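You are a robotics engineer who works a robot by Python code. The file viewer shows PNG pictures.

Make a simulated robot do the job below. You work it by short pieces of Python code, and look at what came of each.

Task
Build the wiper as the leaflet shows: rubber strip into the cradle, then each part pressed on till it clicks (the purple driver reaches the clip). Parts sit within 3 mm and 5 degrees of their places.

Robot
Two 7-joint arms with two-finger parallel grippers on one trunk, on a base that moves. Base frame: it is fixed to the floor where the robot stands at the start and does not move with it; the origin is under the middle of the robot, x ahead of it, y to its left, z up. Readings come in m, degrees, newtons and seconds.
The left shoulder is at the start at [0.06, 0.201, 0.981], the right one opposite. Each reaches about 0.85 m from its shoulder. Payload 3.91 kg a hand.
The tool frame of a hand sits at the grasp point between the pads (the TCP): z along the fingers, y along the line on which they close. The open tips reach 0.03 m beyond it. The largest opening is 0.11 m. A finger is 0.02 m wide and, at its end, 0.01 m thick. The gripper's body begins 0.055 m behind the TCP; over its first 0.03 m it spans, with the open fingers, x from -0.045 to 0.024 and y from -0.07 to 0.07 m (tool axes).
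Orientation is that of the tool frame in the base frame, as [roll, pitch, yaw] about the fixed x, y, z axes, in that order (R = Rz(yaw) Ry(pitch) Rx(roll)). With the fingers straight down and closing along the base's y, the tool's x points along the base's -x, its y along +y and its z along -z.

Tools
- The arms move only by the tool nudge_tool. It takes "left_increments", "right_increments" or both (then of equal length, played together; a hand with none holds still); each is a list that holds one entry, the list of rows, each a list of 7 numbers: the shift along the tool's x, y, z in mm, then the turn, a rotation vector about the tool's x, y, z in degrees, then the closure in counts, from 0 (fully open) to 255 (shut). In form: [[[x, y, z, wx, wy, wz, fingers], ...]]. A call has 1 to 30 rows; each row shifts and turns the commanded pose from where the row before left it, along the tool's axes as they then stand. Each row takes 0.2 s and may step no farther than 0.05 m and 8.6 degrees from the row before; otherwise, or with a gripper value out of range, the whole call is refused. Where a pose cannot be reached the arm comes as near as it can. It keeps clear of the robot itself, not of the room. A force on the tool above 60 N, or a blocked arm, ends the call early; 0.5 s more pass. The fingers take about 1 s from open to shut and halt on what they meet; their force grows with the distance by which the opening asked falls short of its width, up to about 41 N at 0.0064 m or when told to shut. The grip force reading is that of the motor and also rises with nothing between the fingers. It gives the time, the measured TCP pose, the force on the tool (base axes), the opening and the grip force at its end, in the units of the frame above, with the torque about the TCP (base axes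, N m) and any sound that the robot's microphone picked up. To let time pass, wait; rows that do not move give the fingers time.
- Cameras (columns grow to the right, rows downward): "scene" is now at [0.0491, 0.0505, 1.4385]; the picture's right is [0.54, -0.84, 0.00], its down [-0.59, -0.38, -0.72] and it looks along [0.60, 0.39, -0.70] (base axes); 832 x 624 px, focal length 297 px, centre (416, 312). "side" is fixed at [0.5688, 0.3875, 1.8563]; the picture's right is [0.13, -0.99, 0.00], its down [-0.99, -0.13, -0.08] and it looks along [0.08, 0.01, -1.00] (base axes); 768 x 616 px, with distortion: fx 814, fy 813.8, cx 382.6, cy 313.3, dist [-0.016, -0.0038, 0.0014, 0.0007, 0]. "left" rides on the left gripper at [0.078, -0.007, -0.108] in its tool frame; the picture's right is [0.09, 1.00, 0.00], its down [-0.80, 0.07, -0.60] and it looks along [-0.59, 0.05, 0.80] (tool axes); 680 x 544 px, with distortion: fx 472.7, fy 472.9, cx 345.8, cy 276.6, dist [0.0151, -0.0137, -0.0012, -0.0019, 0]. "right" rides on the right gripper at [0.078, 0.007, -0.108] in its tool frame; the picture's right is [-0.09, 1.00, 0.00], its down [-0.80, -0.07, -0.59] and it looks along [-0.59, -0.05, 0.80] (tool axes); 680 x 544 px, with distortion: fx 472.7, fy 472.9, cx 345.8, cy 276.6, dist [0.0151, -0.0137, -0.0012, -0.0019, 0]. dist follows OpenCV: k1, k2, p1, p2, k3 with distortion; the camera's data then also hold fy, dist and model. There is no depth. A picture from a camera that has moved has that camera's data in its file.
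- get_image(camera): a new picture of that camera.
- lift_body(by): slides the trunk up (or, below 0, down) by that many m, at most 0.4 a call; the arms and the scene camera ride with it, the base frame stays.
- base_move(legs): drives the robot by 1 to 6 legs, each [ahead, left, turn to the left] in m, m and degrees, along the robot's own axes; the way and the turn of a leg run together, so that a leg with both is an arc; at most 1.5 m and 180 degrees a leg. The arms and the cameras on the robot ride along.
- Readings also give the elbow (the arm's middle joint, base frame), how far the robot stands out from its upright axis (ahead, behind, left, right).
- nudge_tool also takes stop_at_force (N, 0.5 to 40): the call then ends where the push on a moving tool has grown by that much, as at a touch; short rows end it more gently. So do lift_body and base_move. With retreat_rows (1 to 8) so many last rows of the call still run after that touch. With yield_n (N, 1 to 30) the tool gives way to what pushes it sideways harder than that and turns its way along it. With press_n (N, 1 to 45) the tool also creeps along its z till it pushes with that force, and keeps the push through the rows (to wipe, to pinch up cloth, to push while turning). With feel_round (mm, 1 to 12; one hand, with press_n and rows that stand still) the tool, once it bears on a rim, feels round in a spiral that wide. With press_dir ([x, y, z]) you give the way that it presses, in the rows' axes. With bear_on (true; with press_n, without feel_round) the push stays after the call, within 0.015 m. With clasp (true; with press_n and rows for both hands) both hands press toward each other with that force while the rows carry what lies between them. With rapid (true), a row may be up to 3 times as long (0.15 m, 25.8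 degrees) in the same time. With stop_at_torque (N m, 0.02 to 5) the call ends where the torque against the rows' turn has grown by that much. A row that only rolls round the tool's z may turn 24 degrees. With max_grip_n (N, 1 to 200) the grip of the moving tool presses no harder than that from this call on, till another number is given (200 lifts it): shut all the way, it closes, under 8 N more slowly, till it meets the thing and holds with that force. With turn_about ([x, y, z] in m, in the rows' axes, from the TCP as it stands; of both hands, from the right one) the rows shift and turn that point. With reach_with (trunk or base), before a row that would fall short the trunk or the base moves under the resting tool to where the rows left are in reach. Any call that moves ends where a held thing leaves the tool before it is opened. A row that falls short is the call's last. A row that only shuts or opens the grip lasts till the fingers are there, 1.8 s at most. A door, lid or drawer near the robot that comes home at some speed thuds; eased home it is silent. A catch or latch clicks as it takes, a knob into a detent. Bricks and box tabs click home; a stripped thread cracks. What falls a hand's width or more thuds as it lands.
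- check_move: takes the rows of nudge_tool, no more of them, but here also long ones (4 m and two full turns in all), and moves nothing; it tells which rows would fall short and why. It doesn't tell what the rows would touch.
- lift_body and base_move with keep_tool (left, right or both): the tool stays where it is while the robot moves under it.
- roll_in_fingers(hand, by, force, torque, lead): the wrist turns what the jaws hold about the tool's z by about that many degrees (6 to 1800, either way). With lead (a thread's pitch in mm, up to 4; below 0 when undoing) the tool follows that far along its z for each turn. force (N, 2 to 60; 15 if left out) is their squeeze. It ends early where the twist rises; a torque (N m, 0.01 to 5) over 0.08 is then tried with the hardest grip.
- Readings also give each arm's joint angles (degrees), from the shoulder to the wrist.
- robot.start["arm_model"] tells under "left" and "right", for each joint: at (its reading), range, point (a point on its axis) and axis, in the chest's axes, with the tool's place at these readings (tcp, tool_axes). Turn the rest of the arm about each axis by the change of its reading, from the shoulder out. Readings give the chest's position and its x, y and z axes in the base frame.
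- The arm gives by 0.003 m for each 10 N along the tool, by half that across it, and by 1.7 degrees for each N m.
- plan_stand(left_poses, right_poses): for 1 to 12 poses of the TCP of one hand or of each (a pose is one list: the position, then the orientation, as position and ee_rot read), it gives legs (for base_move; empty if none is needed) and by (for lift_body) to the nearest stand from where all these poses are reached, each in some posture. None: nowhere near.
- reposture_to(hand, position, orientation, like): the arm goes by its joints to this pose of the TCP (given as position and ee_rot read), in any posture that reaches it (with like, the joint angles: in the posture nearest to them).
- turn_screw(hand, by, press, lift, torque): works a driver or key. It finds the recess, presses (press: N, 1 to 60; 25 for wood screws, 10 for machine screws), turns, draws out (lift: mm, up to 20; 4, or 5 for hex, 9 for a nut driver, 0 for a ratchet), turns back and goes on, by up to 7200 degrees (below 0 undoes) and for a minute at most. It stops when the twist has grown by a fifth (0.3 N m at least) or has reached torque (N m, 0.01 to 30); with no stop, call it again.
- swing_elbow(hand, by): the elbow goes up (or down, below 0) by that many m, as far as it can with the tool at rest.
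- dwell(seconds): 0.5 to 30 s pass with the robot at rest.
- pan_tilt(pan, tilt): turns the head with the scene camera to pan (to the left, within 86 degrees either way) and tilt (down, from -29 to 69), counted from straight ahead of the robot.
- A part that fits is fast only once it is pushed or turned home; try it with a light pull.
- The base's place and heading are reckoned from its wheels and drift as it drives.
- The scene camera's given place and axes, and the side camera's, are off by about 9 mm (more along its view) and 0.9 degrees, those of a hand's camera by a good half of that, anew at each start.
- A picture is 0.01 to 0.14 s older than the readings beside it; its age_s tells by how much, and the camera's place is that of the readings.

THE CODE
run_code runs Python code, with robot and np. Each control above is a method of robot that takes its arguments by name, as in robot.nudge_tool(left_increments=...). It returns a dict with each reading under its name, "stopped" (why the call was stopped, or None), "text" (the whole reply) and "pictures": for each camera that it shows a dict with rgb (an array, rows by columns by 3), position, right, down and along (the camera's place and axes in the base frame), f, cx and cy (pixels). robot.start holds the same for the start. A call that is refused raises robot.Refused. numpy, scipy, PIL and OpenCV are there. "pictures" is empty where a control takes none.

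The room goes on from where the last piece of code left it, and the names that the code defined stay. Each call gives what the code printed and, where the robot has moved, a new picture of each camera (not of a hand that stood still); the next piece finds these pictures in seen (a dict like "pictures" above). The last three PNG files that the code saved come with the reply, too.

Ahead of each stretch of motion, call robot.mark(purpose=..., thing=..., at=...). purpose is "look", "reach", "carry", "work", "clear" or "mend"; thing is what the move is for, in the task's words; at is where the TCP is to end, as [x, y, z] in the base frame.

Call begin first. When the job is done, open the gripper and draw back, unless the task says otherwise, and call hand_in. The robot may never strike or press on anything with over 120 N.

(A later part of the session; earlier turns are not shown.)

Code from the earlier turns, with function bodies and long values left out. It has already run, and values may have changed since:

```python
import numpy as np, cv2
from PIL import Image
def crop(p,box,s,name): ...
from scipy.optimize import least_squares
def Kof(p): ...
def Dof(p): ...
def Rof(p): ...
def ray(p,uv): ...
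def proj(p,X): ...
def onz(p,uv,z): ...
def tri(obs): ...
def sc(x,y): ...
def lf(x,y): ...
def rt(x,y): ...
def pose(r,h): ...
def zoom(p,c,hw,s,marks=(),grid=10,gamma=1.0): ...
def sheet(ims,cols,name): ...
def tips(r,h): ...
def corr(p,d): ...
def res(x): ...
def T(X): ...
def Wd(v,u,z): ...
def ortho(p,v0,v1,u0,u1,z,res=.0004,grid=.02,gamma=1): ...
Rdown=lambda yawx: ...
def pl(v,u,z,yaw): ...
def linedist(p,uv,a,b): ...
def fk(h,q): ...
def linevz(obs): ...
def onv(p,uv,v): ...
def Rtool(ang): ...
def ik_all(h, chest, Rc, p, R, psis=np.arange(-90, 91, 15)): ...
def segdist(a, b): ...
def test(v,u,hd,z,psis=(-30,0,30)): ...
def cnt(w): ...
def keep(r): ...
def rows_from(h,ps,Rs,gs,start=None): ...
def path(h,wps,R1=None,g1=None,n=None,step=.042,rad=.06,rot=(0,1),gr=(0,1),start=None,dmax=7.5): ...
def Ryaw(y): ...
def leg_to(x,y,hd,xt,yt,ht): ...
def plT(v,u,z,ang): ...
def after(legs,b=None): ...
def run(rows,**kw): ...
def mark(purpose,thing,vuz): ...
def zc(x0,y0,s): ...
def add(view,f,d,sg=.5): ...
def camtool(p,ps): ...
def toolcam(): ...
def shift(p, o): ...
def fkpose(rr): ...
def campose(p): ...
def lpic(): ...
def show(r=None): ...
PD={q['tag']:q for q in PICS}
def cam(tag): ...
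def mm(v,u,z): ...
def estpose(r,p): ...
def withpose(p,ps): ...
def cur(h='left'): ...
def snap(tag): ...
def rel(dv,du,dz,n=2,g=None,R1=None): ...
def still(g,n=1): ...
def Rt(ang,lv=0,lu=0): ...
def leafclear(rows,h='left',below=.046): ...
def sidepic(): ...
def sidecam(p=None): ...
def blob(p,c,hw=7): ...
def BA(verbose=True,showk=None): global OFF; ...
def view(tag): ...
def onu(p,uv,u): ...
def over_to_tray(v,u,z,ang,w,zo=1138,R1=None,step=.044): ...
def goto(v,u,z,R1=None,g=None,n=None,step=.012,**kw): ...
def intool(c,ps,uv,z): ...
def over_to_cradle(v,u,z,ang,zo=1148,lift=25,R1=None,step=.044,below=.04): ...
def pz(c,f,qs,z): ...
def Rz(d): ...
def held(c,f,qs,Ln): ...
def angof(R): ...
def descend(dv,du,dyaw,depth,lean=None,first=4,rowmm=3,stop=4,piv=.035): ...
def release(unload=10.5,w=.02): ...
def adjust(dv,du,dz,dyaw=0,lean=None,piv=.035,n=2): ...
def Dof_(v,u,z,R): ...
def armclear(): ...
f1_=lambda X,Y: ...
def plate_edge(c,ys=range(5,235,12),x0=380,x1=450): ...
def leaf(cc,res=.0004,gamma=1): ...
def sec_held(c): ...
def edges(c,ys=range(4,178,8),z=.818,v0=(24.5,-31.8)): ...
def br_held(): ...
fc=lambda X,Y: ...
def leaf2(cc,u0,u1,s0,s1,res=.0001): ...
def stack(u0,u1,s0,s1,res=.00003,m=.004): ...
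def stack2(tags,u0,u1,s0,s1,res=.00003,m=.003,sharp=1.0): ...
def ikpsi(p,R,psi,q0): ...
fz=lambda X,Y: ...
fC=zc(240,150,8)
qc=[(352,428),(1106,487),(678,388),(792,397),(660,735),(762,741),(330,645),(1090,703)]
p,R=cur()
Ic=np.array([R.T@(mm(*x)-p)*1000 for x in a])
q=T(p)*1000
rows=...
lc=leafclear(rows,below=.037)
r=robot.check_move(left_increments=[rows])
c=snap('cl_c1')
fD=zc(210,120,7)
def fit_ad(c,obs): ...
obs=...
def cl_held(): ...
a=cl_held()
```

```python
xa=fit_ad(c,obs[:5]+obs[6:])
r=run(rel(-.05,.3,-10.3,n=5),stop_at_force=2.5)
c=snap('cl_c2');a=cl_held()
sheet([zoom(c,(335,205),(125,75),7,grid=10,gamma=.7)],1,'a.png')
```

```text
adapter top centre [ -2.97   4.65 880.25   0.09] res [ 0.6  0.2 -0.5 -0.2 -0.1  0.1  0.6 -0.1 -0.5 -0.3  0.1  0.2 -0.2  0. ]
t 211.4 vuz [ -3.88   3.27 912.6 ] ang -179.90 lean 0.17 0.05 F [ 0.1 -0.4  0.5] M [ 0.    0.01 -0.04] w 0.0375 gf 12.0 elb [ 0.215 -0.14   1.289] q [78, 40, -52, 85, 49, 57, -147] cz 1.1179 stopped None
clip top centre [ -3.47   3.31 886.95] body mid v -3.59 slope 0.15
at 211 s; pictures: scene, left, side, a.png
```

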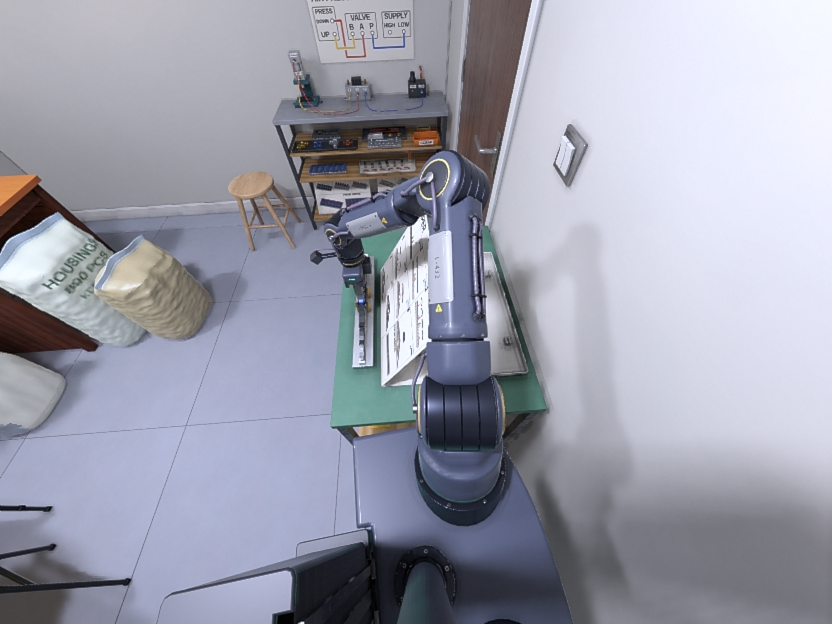

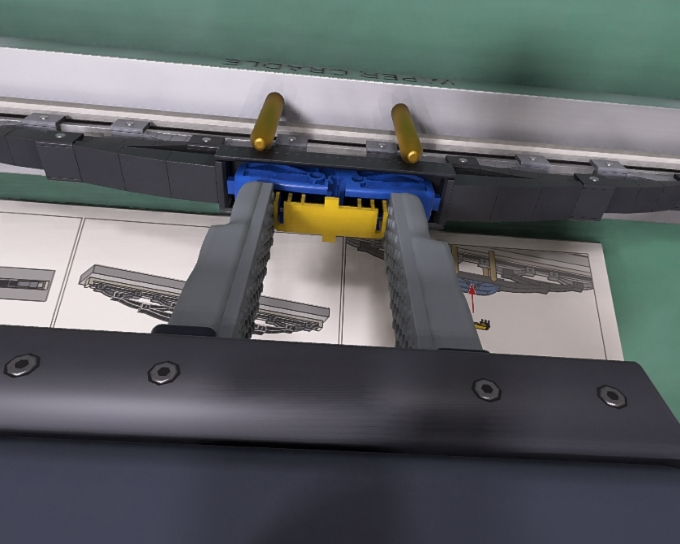

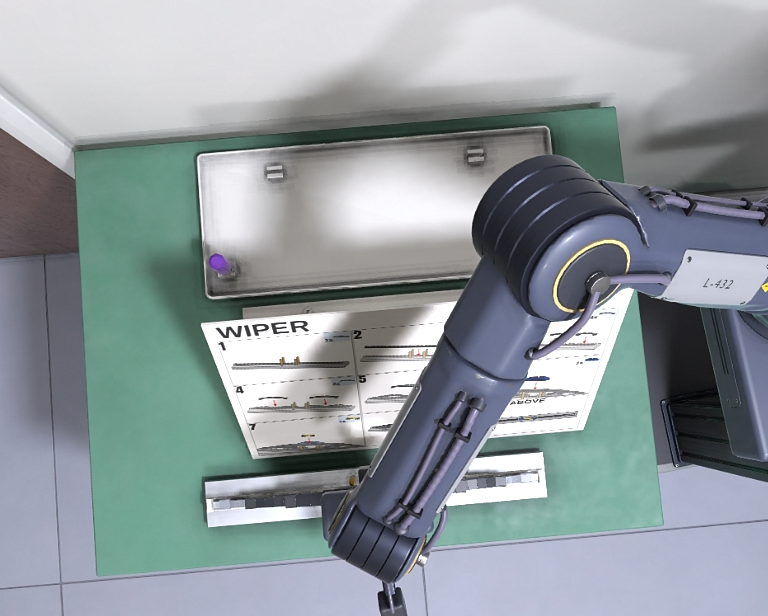

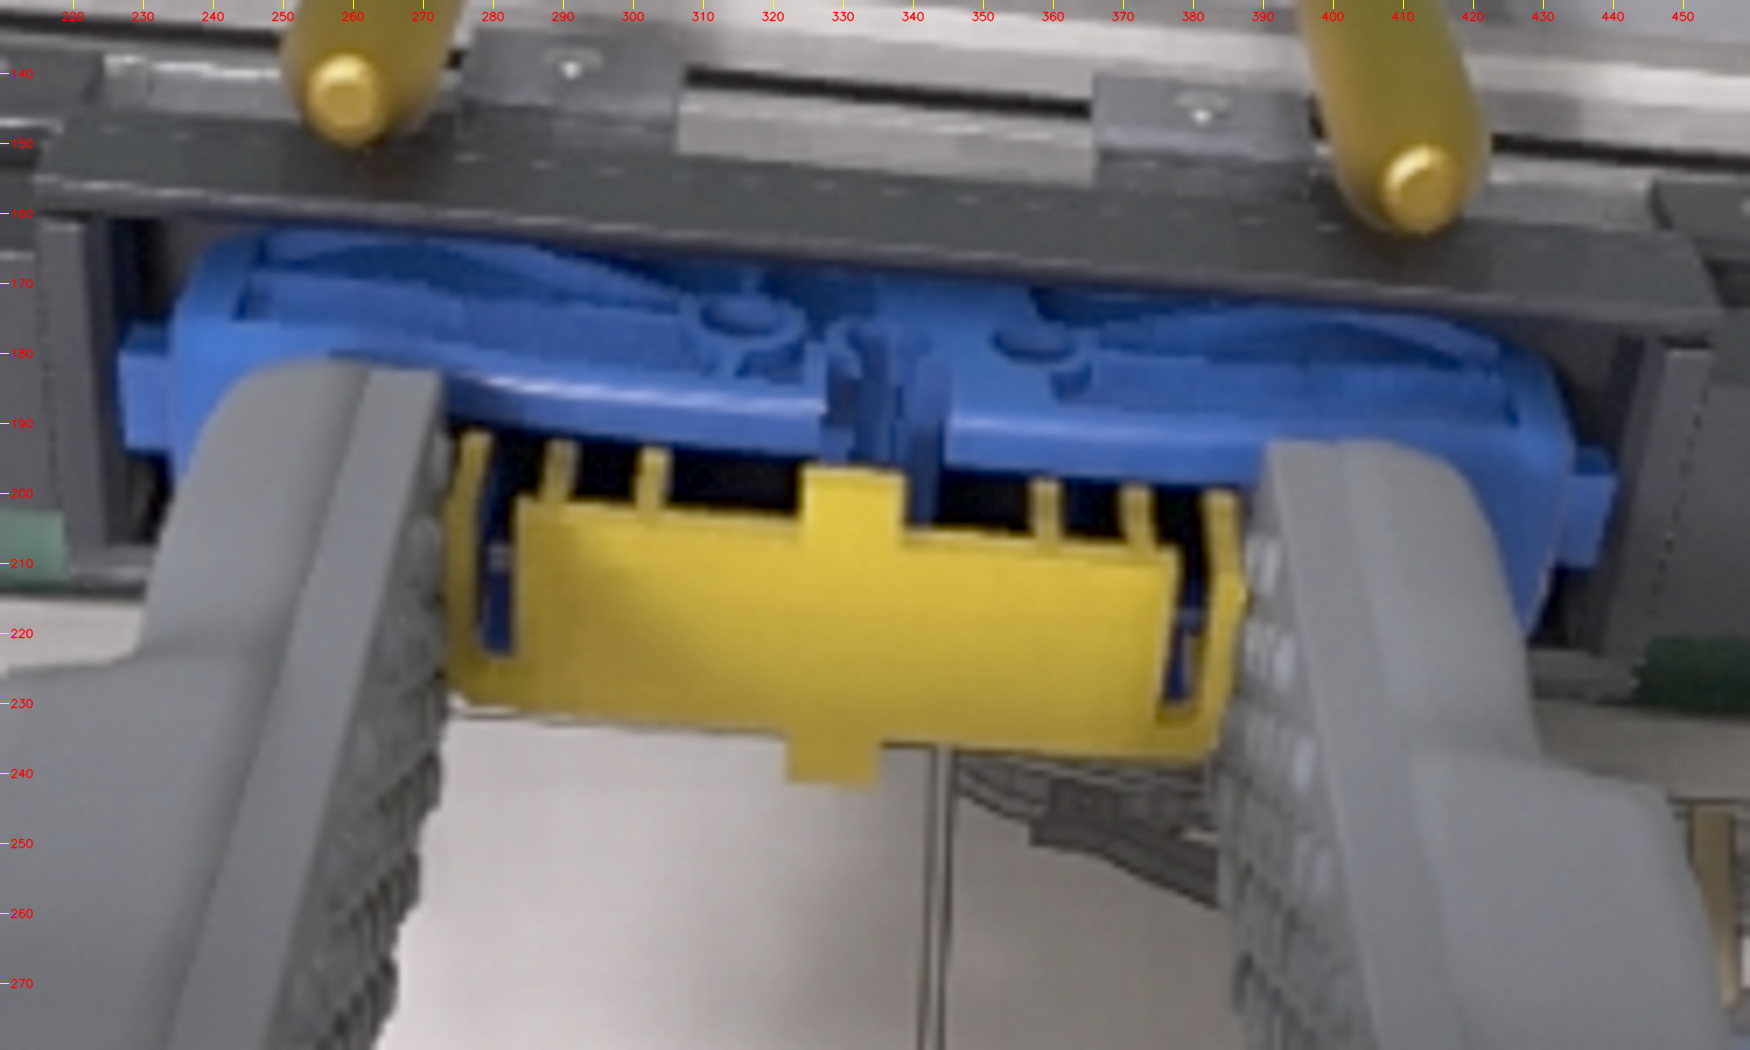

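```python
fD2=zc(210,130,7)
obs2=[((39.05,-2.6,-11.6),fD2(1612,476)),((39.05,2.6,-11.6),fD2(1596,568)),((-39.05,-2.6,-11.6),fD2(120,348)),((-39.05,2.6,-11.6),fD2(124,447)),((-3.03,-6.17,0),fD2(822,454)),((3.03,-6.17,0),fD2(947,464))]
xa=fit_ad(c,obs2);a=cl_held();print('need dv %.2f du %.2f'%(xa[0]-a[2:6,0].mean(),xa[1]-a[2:6,1].mean()))
```

```text
adapter top centre [ -3.8    4.7  880.6    0.36] res [ 0.5  0.4 -0.2 -0.4 -0.1  0.5  0.2 -0.6 -0.1  0.  -0.2  0.1]
clip top centre [ -3.47   3.31 886.95] body mid v -3.59 slope 0.15
need dv -0.33 du 1.39
at 211 s; pictures: none, as the robot has not moved
```

```python
r=run(rel(0,.95,-1.3,n=2)+still(255,1),stop_at_force=2.5)
c=snap('cl_c3');a=cl_held()
sheet([zoom(c,(335,205),(125,75),7,grid=10,gamma=.7)],1,'a.png')
```

```text
t 212.2 vuz [ -3.27   4.01 910.82] ang -179.87 lean 0.19 0.03 F [-0.4 -0.4 -0.4] M [0.02 0.01 0.02] w 0.0375 gf 12.0 elb [ 0.213 -0.137  1.288] q [78, 40, -52, 85, 49, 57, -147] cz 1.1179 stopped None
clip top centre [ -2.85   4.04 885.17] body mid v -2.97 slope 0.13
at 212 s; pictures: scene, side, a.png
```

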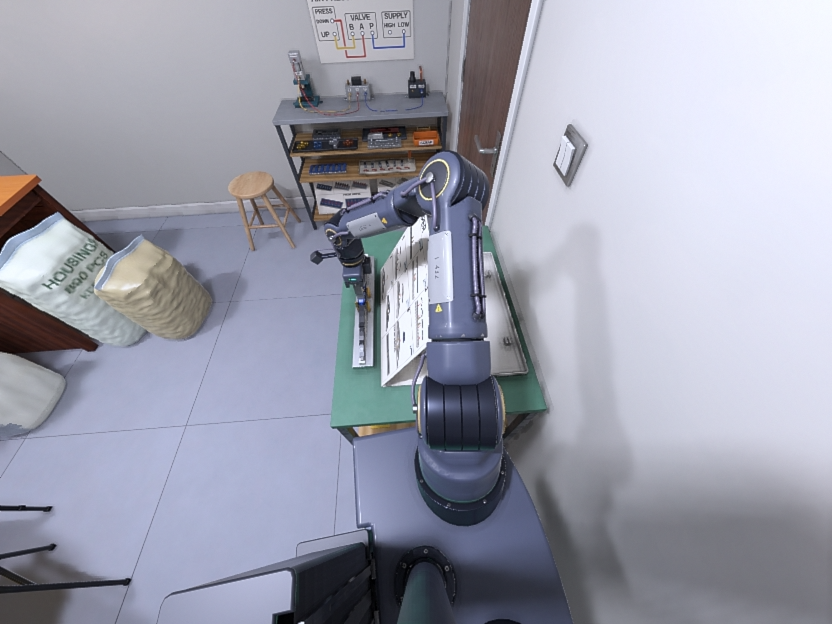

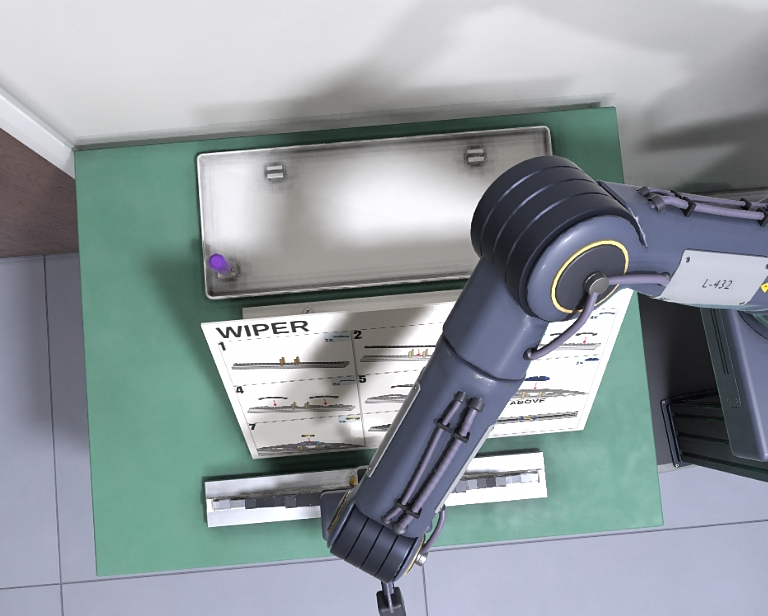

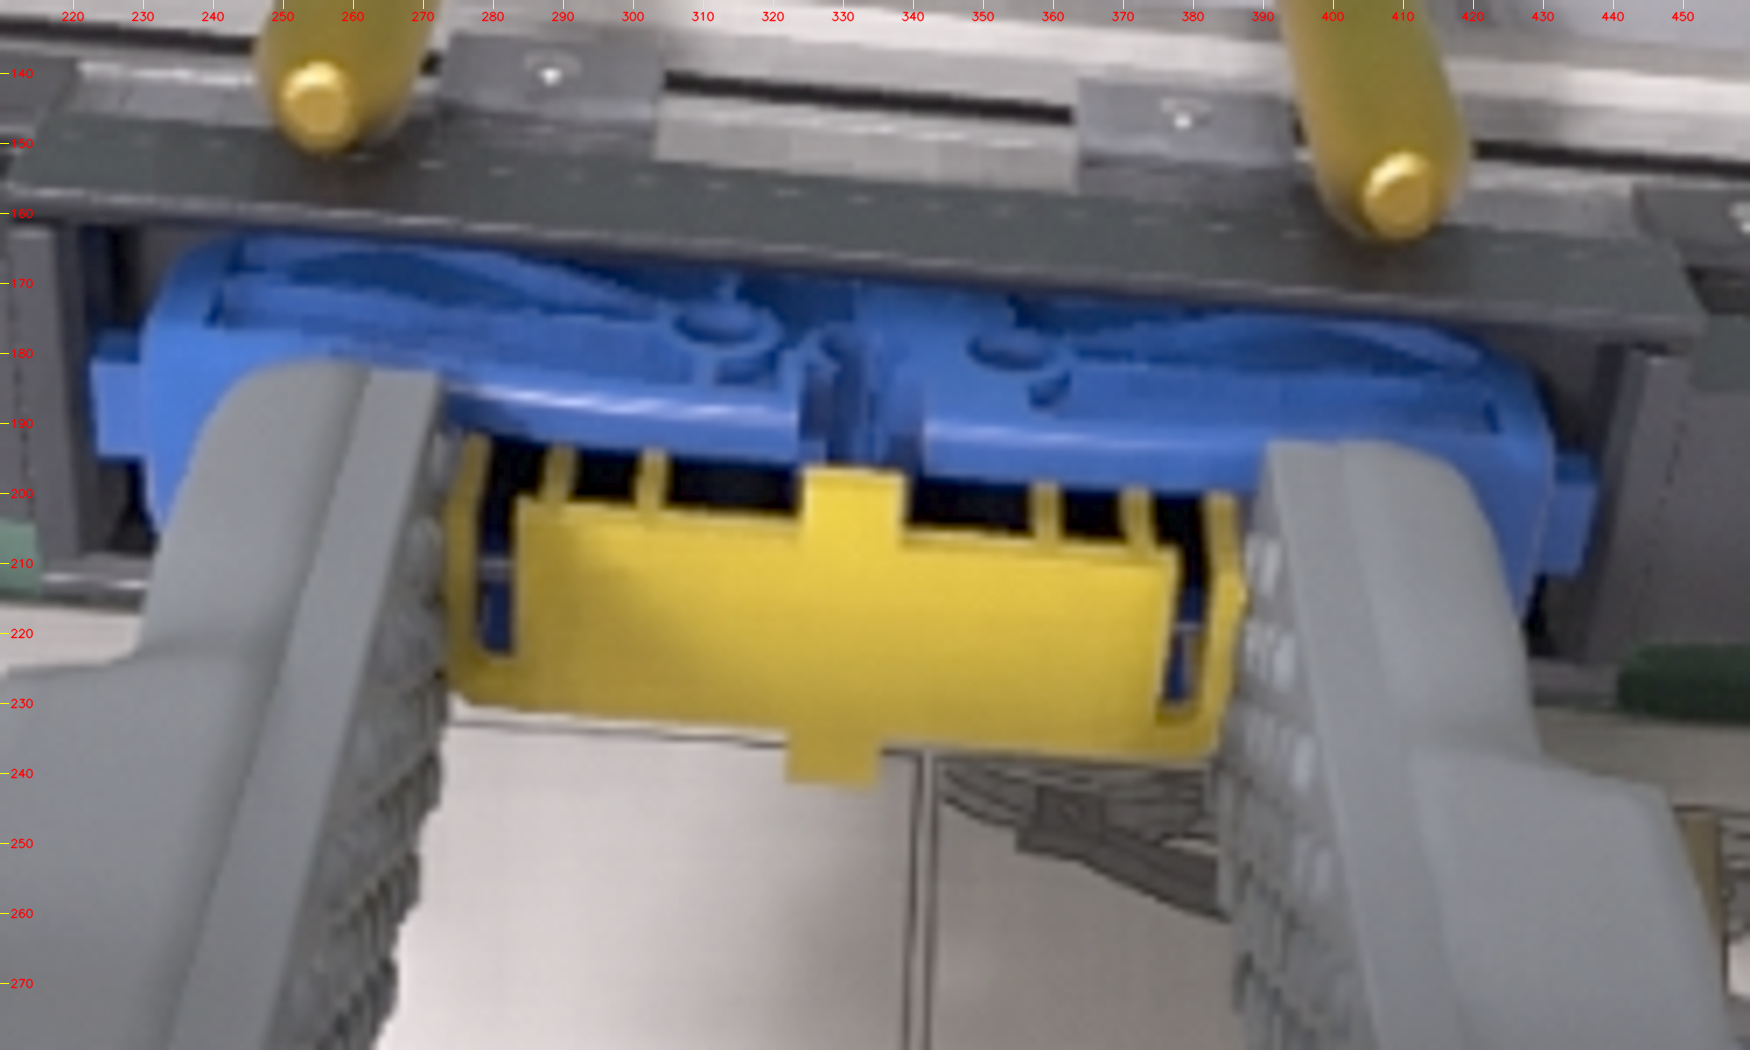

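```python
obs3=[((39.05,-2.6,-11.6),fD2(1594,484)),((39.05,2.6,-11.6),fD2(1580,574)),((-39.05,-2.6,-11.6),fD2(92,360)),((-39.05,2.6,-11.6),fD2(97,455)),((-3.03,-6.17,0),fD2(798,464)),((3.03,-6.17,0),fD2(922,474))]
xa=fit_ad(c,obs3);a=cl_held();print('need dv %.2f du %.2f'%(xa[0]-a[2:6,0].mean(),xa[1]-a[2:6,1].mean()))
# driver: stored views
best=[]
for t in PD:
    cc=cam(t);X_=mm(286.5,170,850);uv=proj(cc,X_[None])[0];d=X_-cc['position']
    if 20<uv[0]<660 and 20<uv[1]<345 and d@cc['along']>0 and T(np.array(cc['position']))[0]>.2: best.append((t,uv.round(0),round(np.linalg.norm(d),3)))
print(best)
sheet([zoom(cam(t),uv,110,2.8,grid=20,gamma=.7) for t,uv,d in best],3,'a.png')
```

```text
adapter top centre [ -3.2    4.26 880.05   0.16] res [ 0.6  0.3 -0.4 -0.2 -0.   0.2  0.2 -0.2 -0.3 -0.  -0.1 -0. ]
clip top centre [ -2.85   4.04 885.17] body mid v -2.97 slope 0.13
need dv -0.35 du 0.22
[('stand', array([304., 274.]), np.float64(0.569)), ('sA_h', array([578., 261.]), np.float64(0.186)), ('sA_pre', array([629., 314.]), np.float64(0.164)), ('sA_grip', array([627., 315.]), np.float64(0.164))]
at 212 s; pictures: a.png
```

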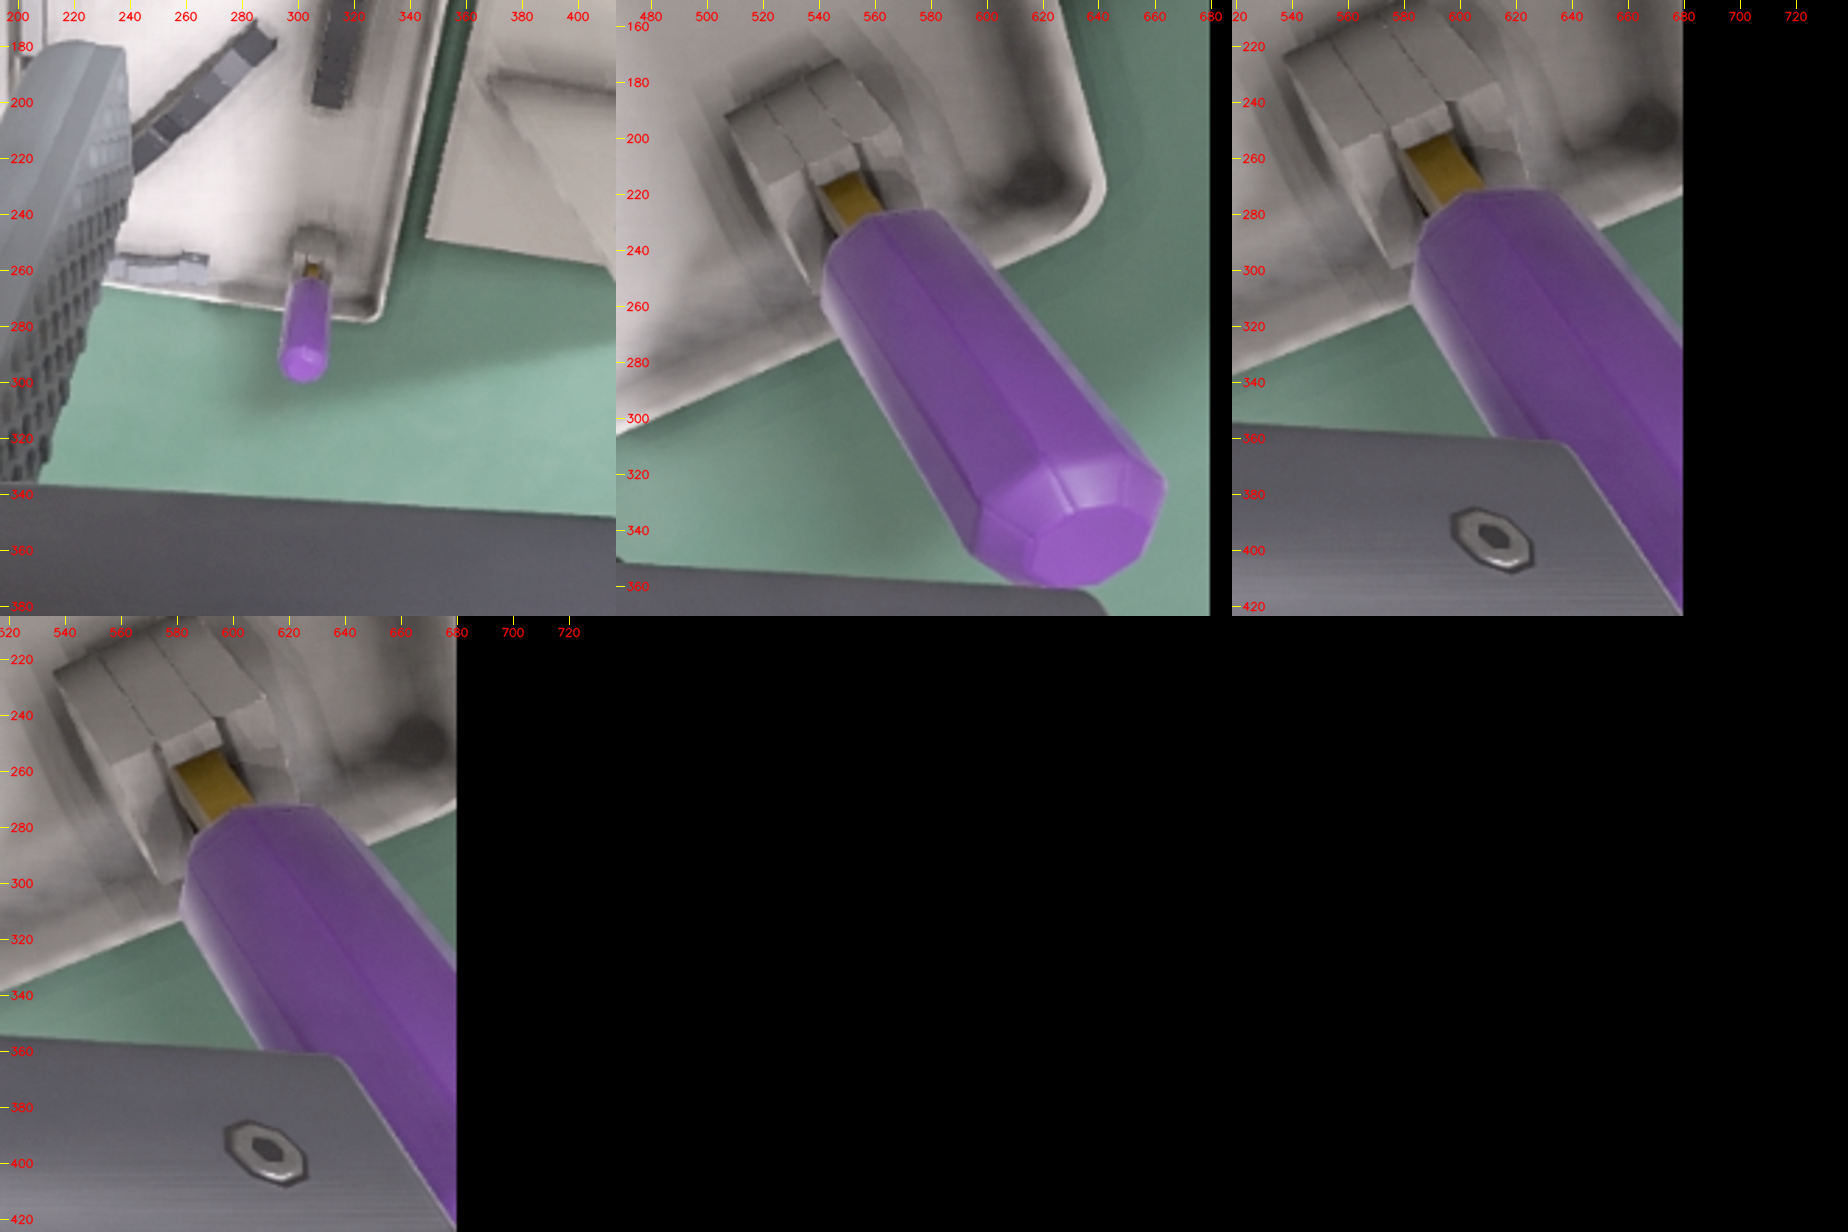

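```python
mark('clear','yellow clip',(-.0033,.004,.911))
r=run(still(cnt(.045),2))
c=snap('cl_rel')
sheet([zoom(c,(335,205),(125,75),7,grid=10,gamma=.7)],1,'a.png')
sheet([zoom(cam('sA_h'),(585,265),(90,105),5,grid=10,gamma=.6),zoom(cam('sA_pre'),(595,275),(85,90),5.5,grid=10,gamma=.6)],2,'b.png')
```

```text
t 213.0 vuz [ -3.38   4.21 910.56] ang -179.86 lean 0.18 0.01 F [-0.3  0.6  0.6] M [0.   0.02 0.  ] w 0.0447 gf 0.1 elb [ 0.213 -0.137  1.288] q [78, 40, -52, 85, 49, 57, -147] cz 1.1179 stopped None
at 213 s; pictures: scene, left, side, a.png, b.png
```

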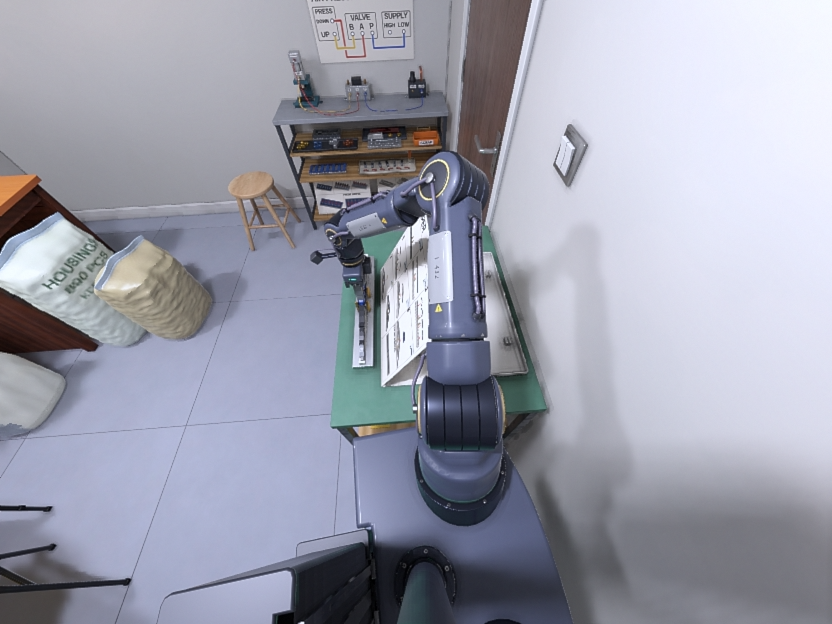

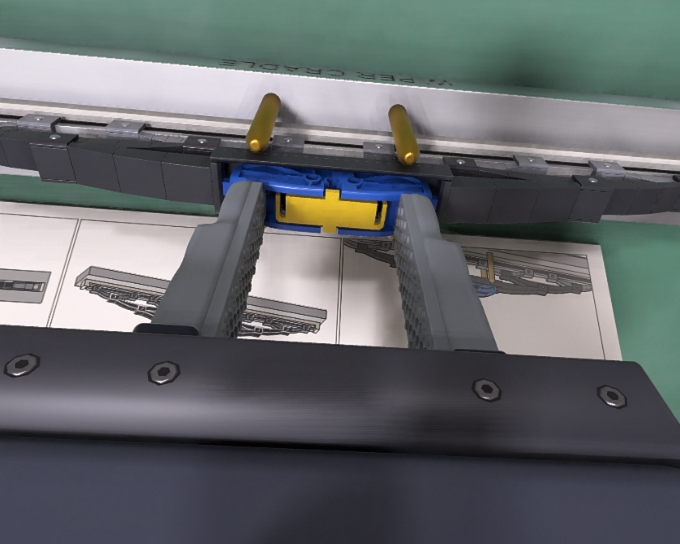

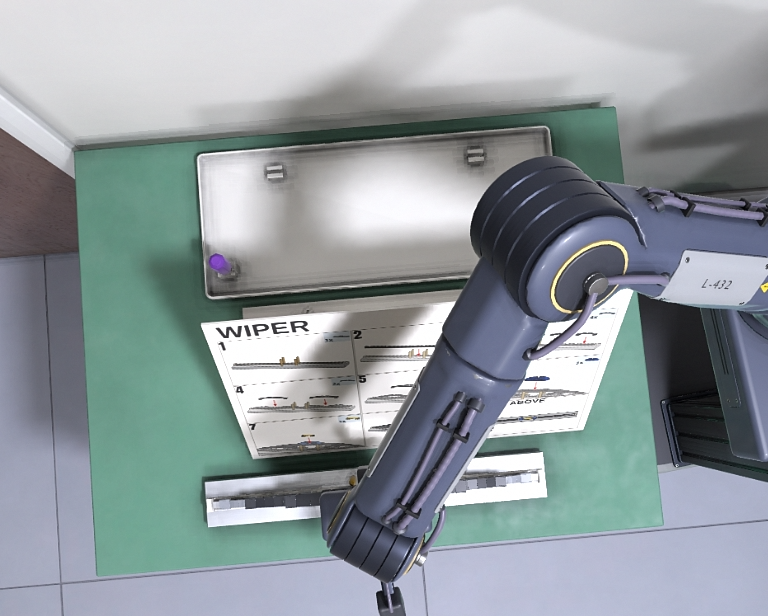

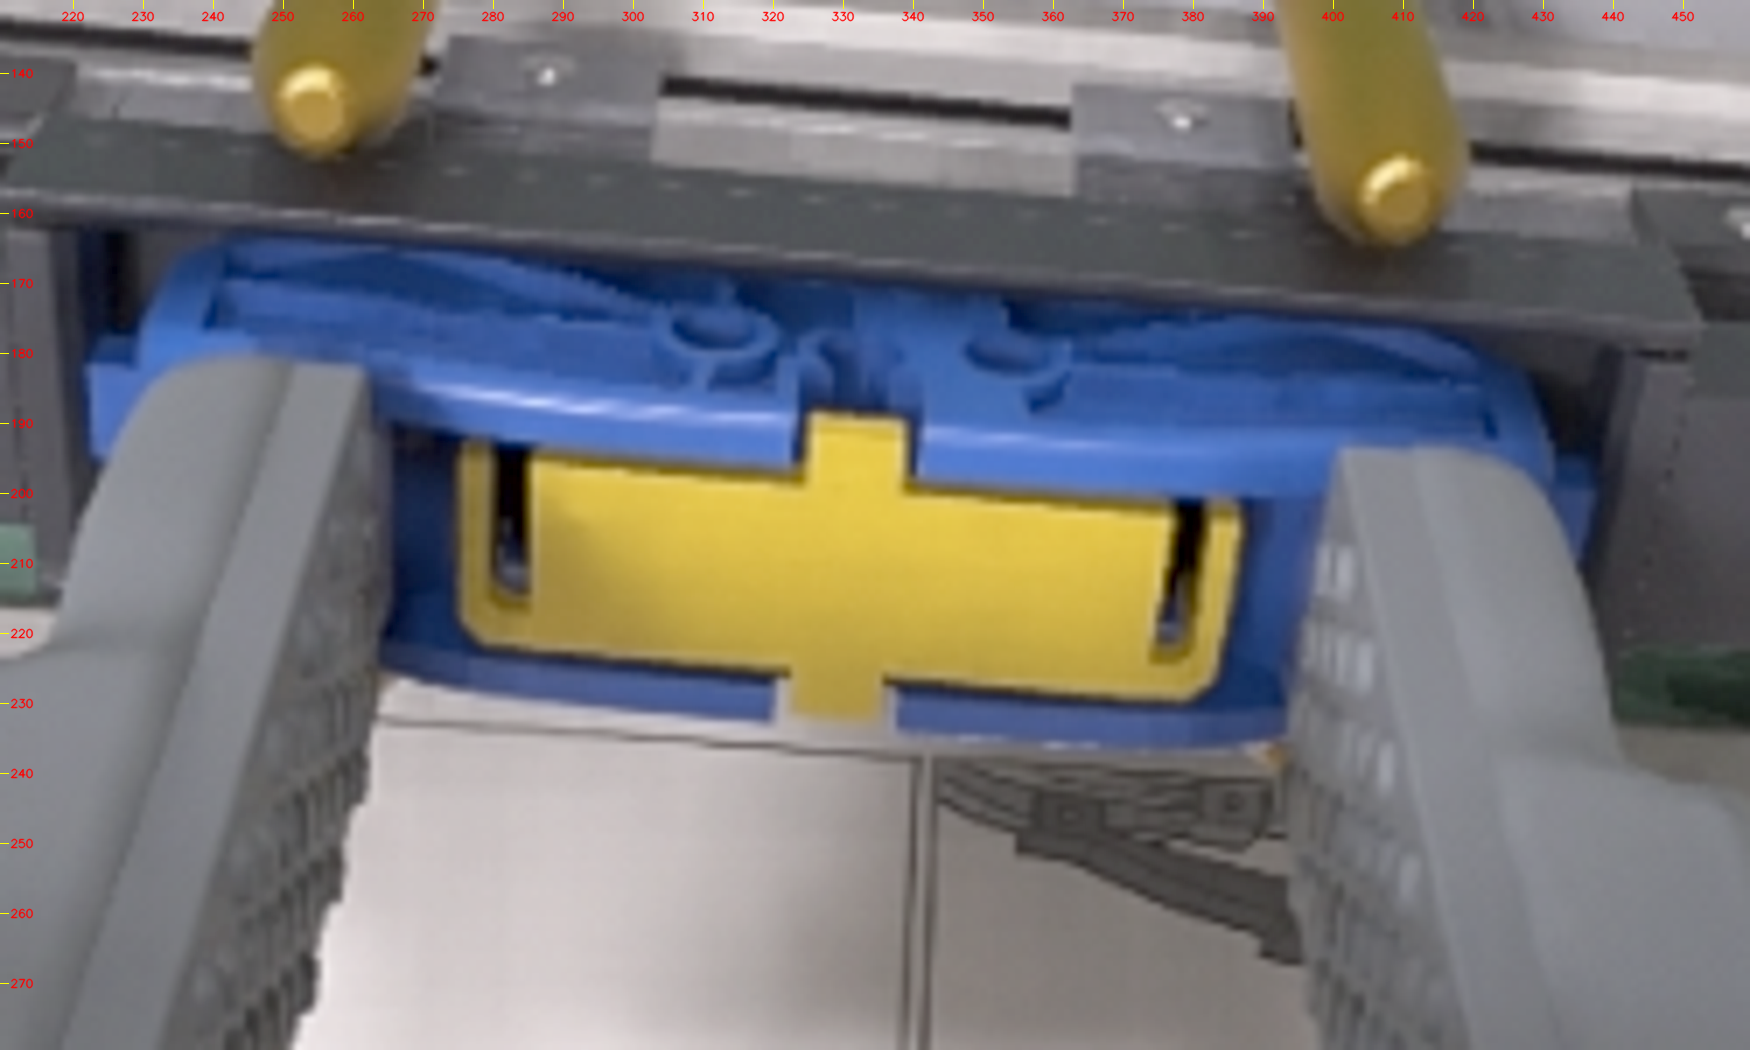

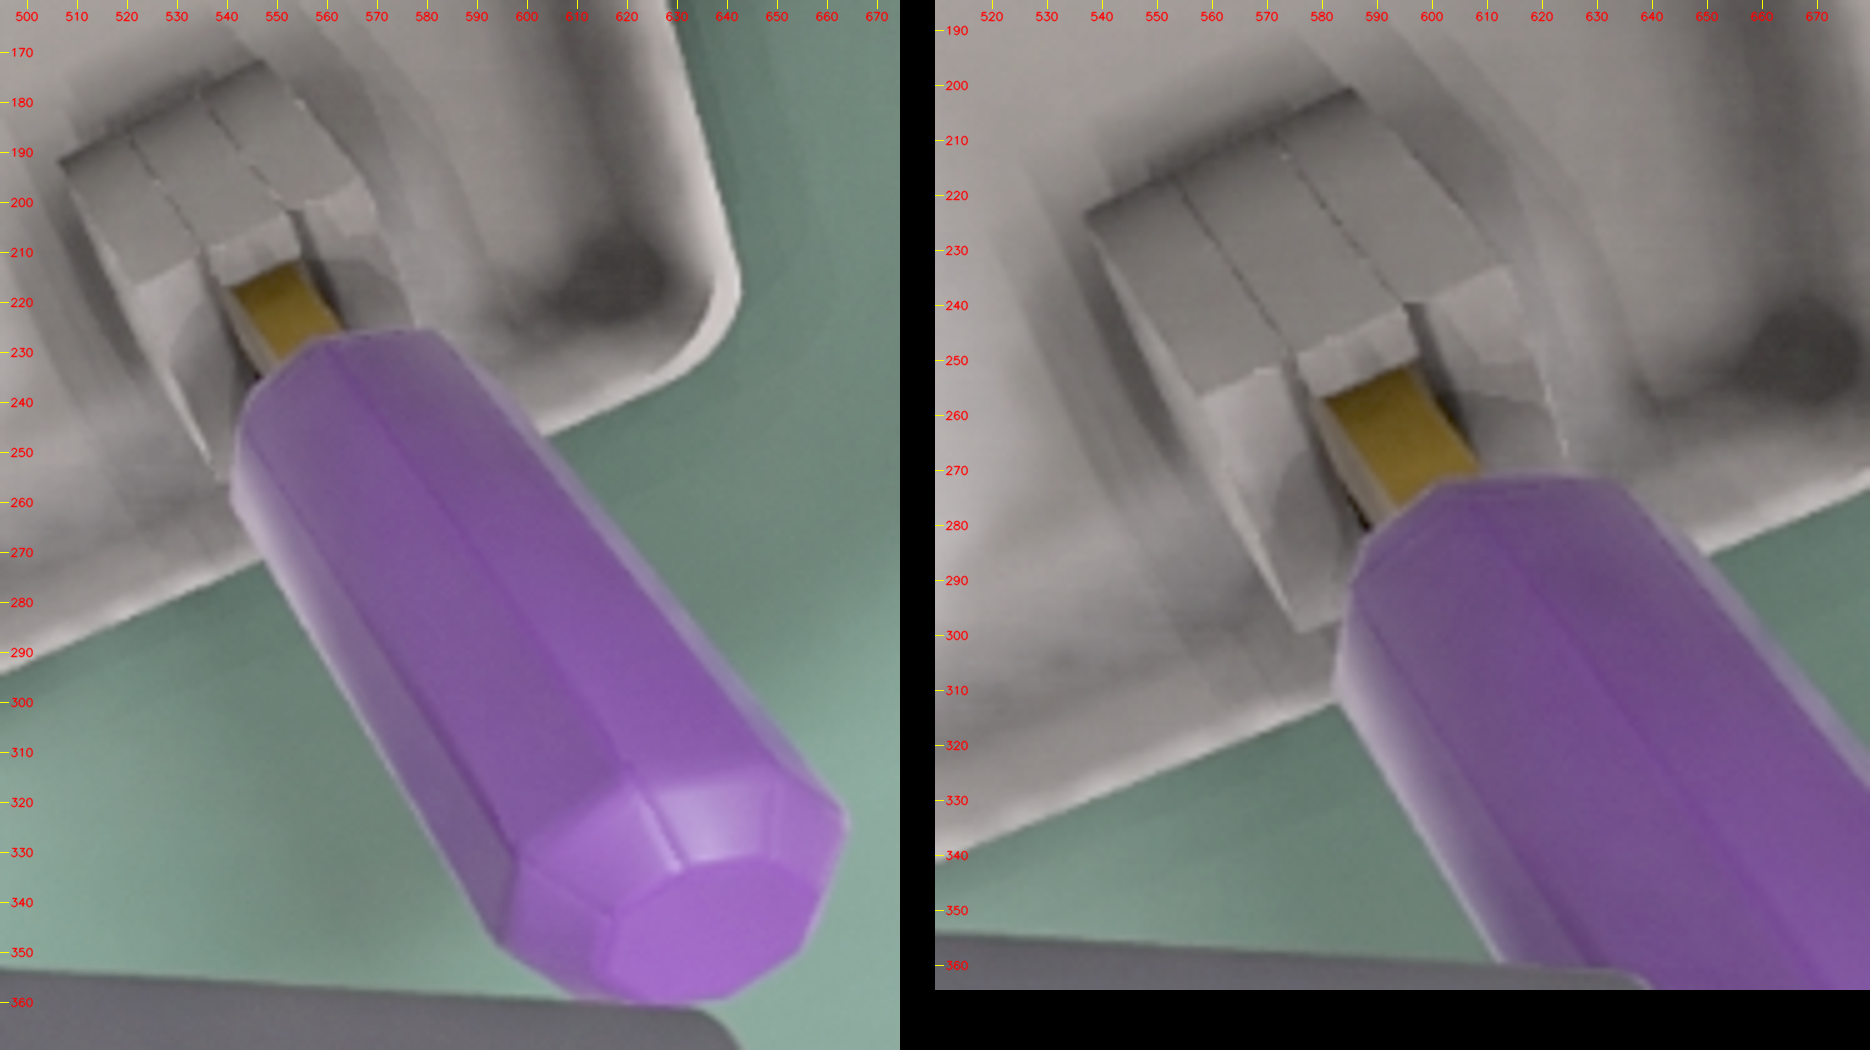

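```python
print('clip lug',pz(c,fD2,[(808,420),(905,426),(790,717),(880,723)],880).round(2).tolist(),'len',np.diff(pz(c,fD2,[(531,460),(1172,517)],880)[:,1]))
h1=zc(495,160,5);h20=zc(510,185,5.5);h2=lambda X,Y:h20(X-935,Y);c1,c2_=cam('sA_h'),cam('sA_pre')
for nm,a_,b_ in [('baseL',(60,163),(1085,215)),('baseR',(265,60),(1352,88)),('topL',(135,290),(1198,395)),('topR',(357,175),(1507,265)),('farL',(218,480),(1298,632)),('endL',(208,250),(1297,352)),('endR',(285,210),(1403,305)),('endR2',(302,258),(1420,355)),('bladeL',(232,290),(1322,402)),('bladeR',(297,262),(1408,367)),('hbot',(315,342),(1443,482)),('hbot2',(430,329),(1618,480))]:
    X,e=tri([(c1,h1(*a_)),(c2_,h2(*b_))]);print(nm,(T(X)*1000).round(1),e)
sc_=sidecam()
sheet([ortho(sc_,.26,.315,.145,.2,.887,res=.0001,grid=.005,gamma=.7),ortho(c1,.26,.315,.145,.2,.887,res=.0001,grid=.005,gamma=.7),ortho(cam('stand'),.26,.315,.145,.2,.887,res=.0001,grid=.005,gamma=.7),ortho(sc_,.26,.315,.145,.2,.82,res=.0001,grid=.005,gamma=.7),ortho(c1,.26,.315,.145,.2,.82,res=.0001,grid=.005,gamma=.7),ortho(c2_,.26,.315,.145,.2,.82,res=.0001,grid=.005,gamma=.7)],3,'a.png')
```

```text
clip lug [[-11.95, 1.87, 880.0], [-12.05, 6.51, 880.0], [4.7, 2.01, 880.0], [4.66, 6.59, 880.0]] len [31.1583]
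baseL [295.8 160.1 803.8] [[-0.1, 0.0], [0.1, -0.0]]
baseR [278.  160.4 803.3] [[-0.1, 0.0], [0.1, -0.0]]
topL [295.8 161.8 823. ] [[0.2, -0.1], [-0.2, 0.1]]
topR [279.2 156.  830.1] [[0.4, -0.3], [-0.5, 0.3]]
farL [296.3 178.4 828.5] [[0.0, -0.0], [-0.0, 0.0]]
endL [290.1 159.4 825.7] [[0.1, -0.1], [-0.1, 0.1]]
endR [284.2 158.  827.3] [[0.2, -0.1], [-0.2, 0.1]]
endR2 [283.7 165.1 824.1] [[0.4, -0.3], [-0.5, 0.3]]
bladeL [289.7 163.8 825.7] [[-0.2, 0.1], [0.2, -0.1]]
bladeR [284.6 164.3 825.4] [[-0.1, 0.1], [0.2, -0.1]]
hbot [286.8 164.4 835.3] [[-0.0, 0.0], [0.0, -0.0]]
hbot2 [280.6 161.  843.6] [[0.5, -0.4], [-0.7, 0.4]]
at 213 s; pictures: a.png
```

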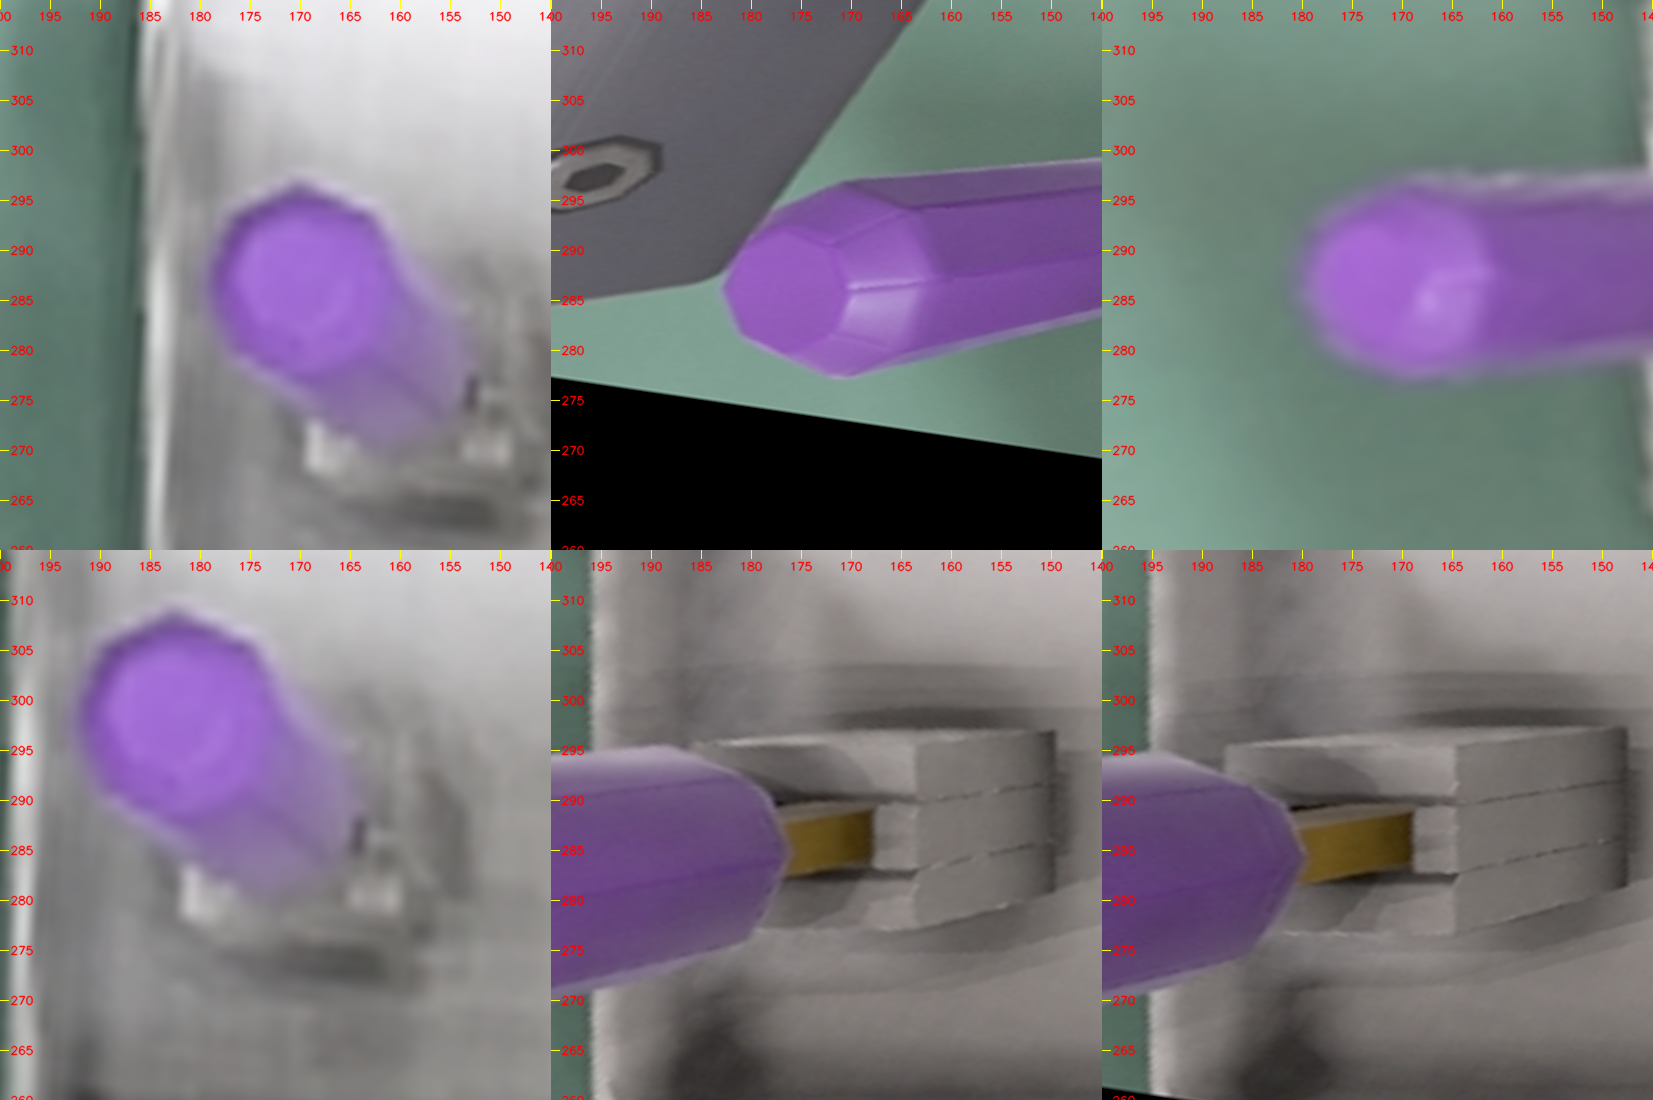

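```python
q=T(cur()[0])*1000
rows=path('left',[mm(q[0],q[1],945),mm(95,45,1138),mm(335,105,1138),mm(300,165,985),mm(287,170.3,955),mm(287,170.3,930)],Rt(-112.5),cnt(.033),rad=[.08,.08,.08,.03,.015],step=.044,rot=(.1,.6),gr=(.1,.7))
lc=leafclear(rows,below=.031);print(len(rows),lc);r=robot.check_move(left_increments=[rows]);print(r['text'])
if r['text'].startswith('every') and lc>.03:
    mark('reach','purple driver',(.287,.1703,.868))
    run(rows,max_grip_n=200);armclear()
    c=snap('dr_h')
    sheet([ortho(c,.265,.31,.148,.193,.8913,res=.00008,grid=.005,gamma=.7),ortho(c,.265,.31,.148,.193,.8247,res=.00008,grid=.005,gamma=.7)],2,'a.png')
    Image.fromarray(ortho(sidecam(),-.03,.025,-.05,.06,.880,res=.0001,grid=.01,gamma=.8)).save('b.png')
```

```text
20 0.043
every row is in reach
t 217.5 vuz [288.35 172.59 929.  ] ang -112.28 lean -0.05 0.15 F [-0.3 -0.  -0.1] M [0.05 0.01 0.01] w 0.0334 gf 0.2 elb [ 0.334 -0.132  1.195] q [55, 60, -66, 41, 54, 79, -31] cz 1.1178 stopped None
upper 0.108 fore 0.114 psi -53 D 0.610
at 217 s; pictures: scene, left, side, a.png, b.png
```

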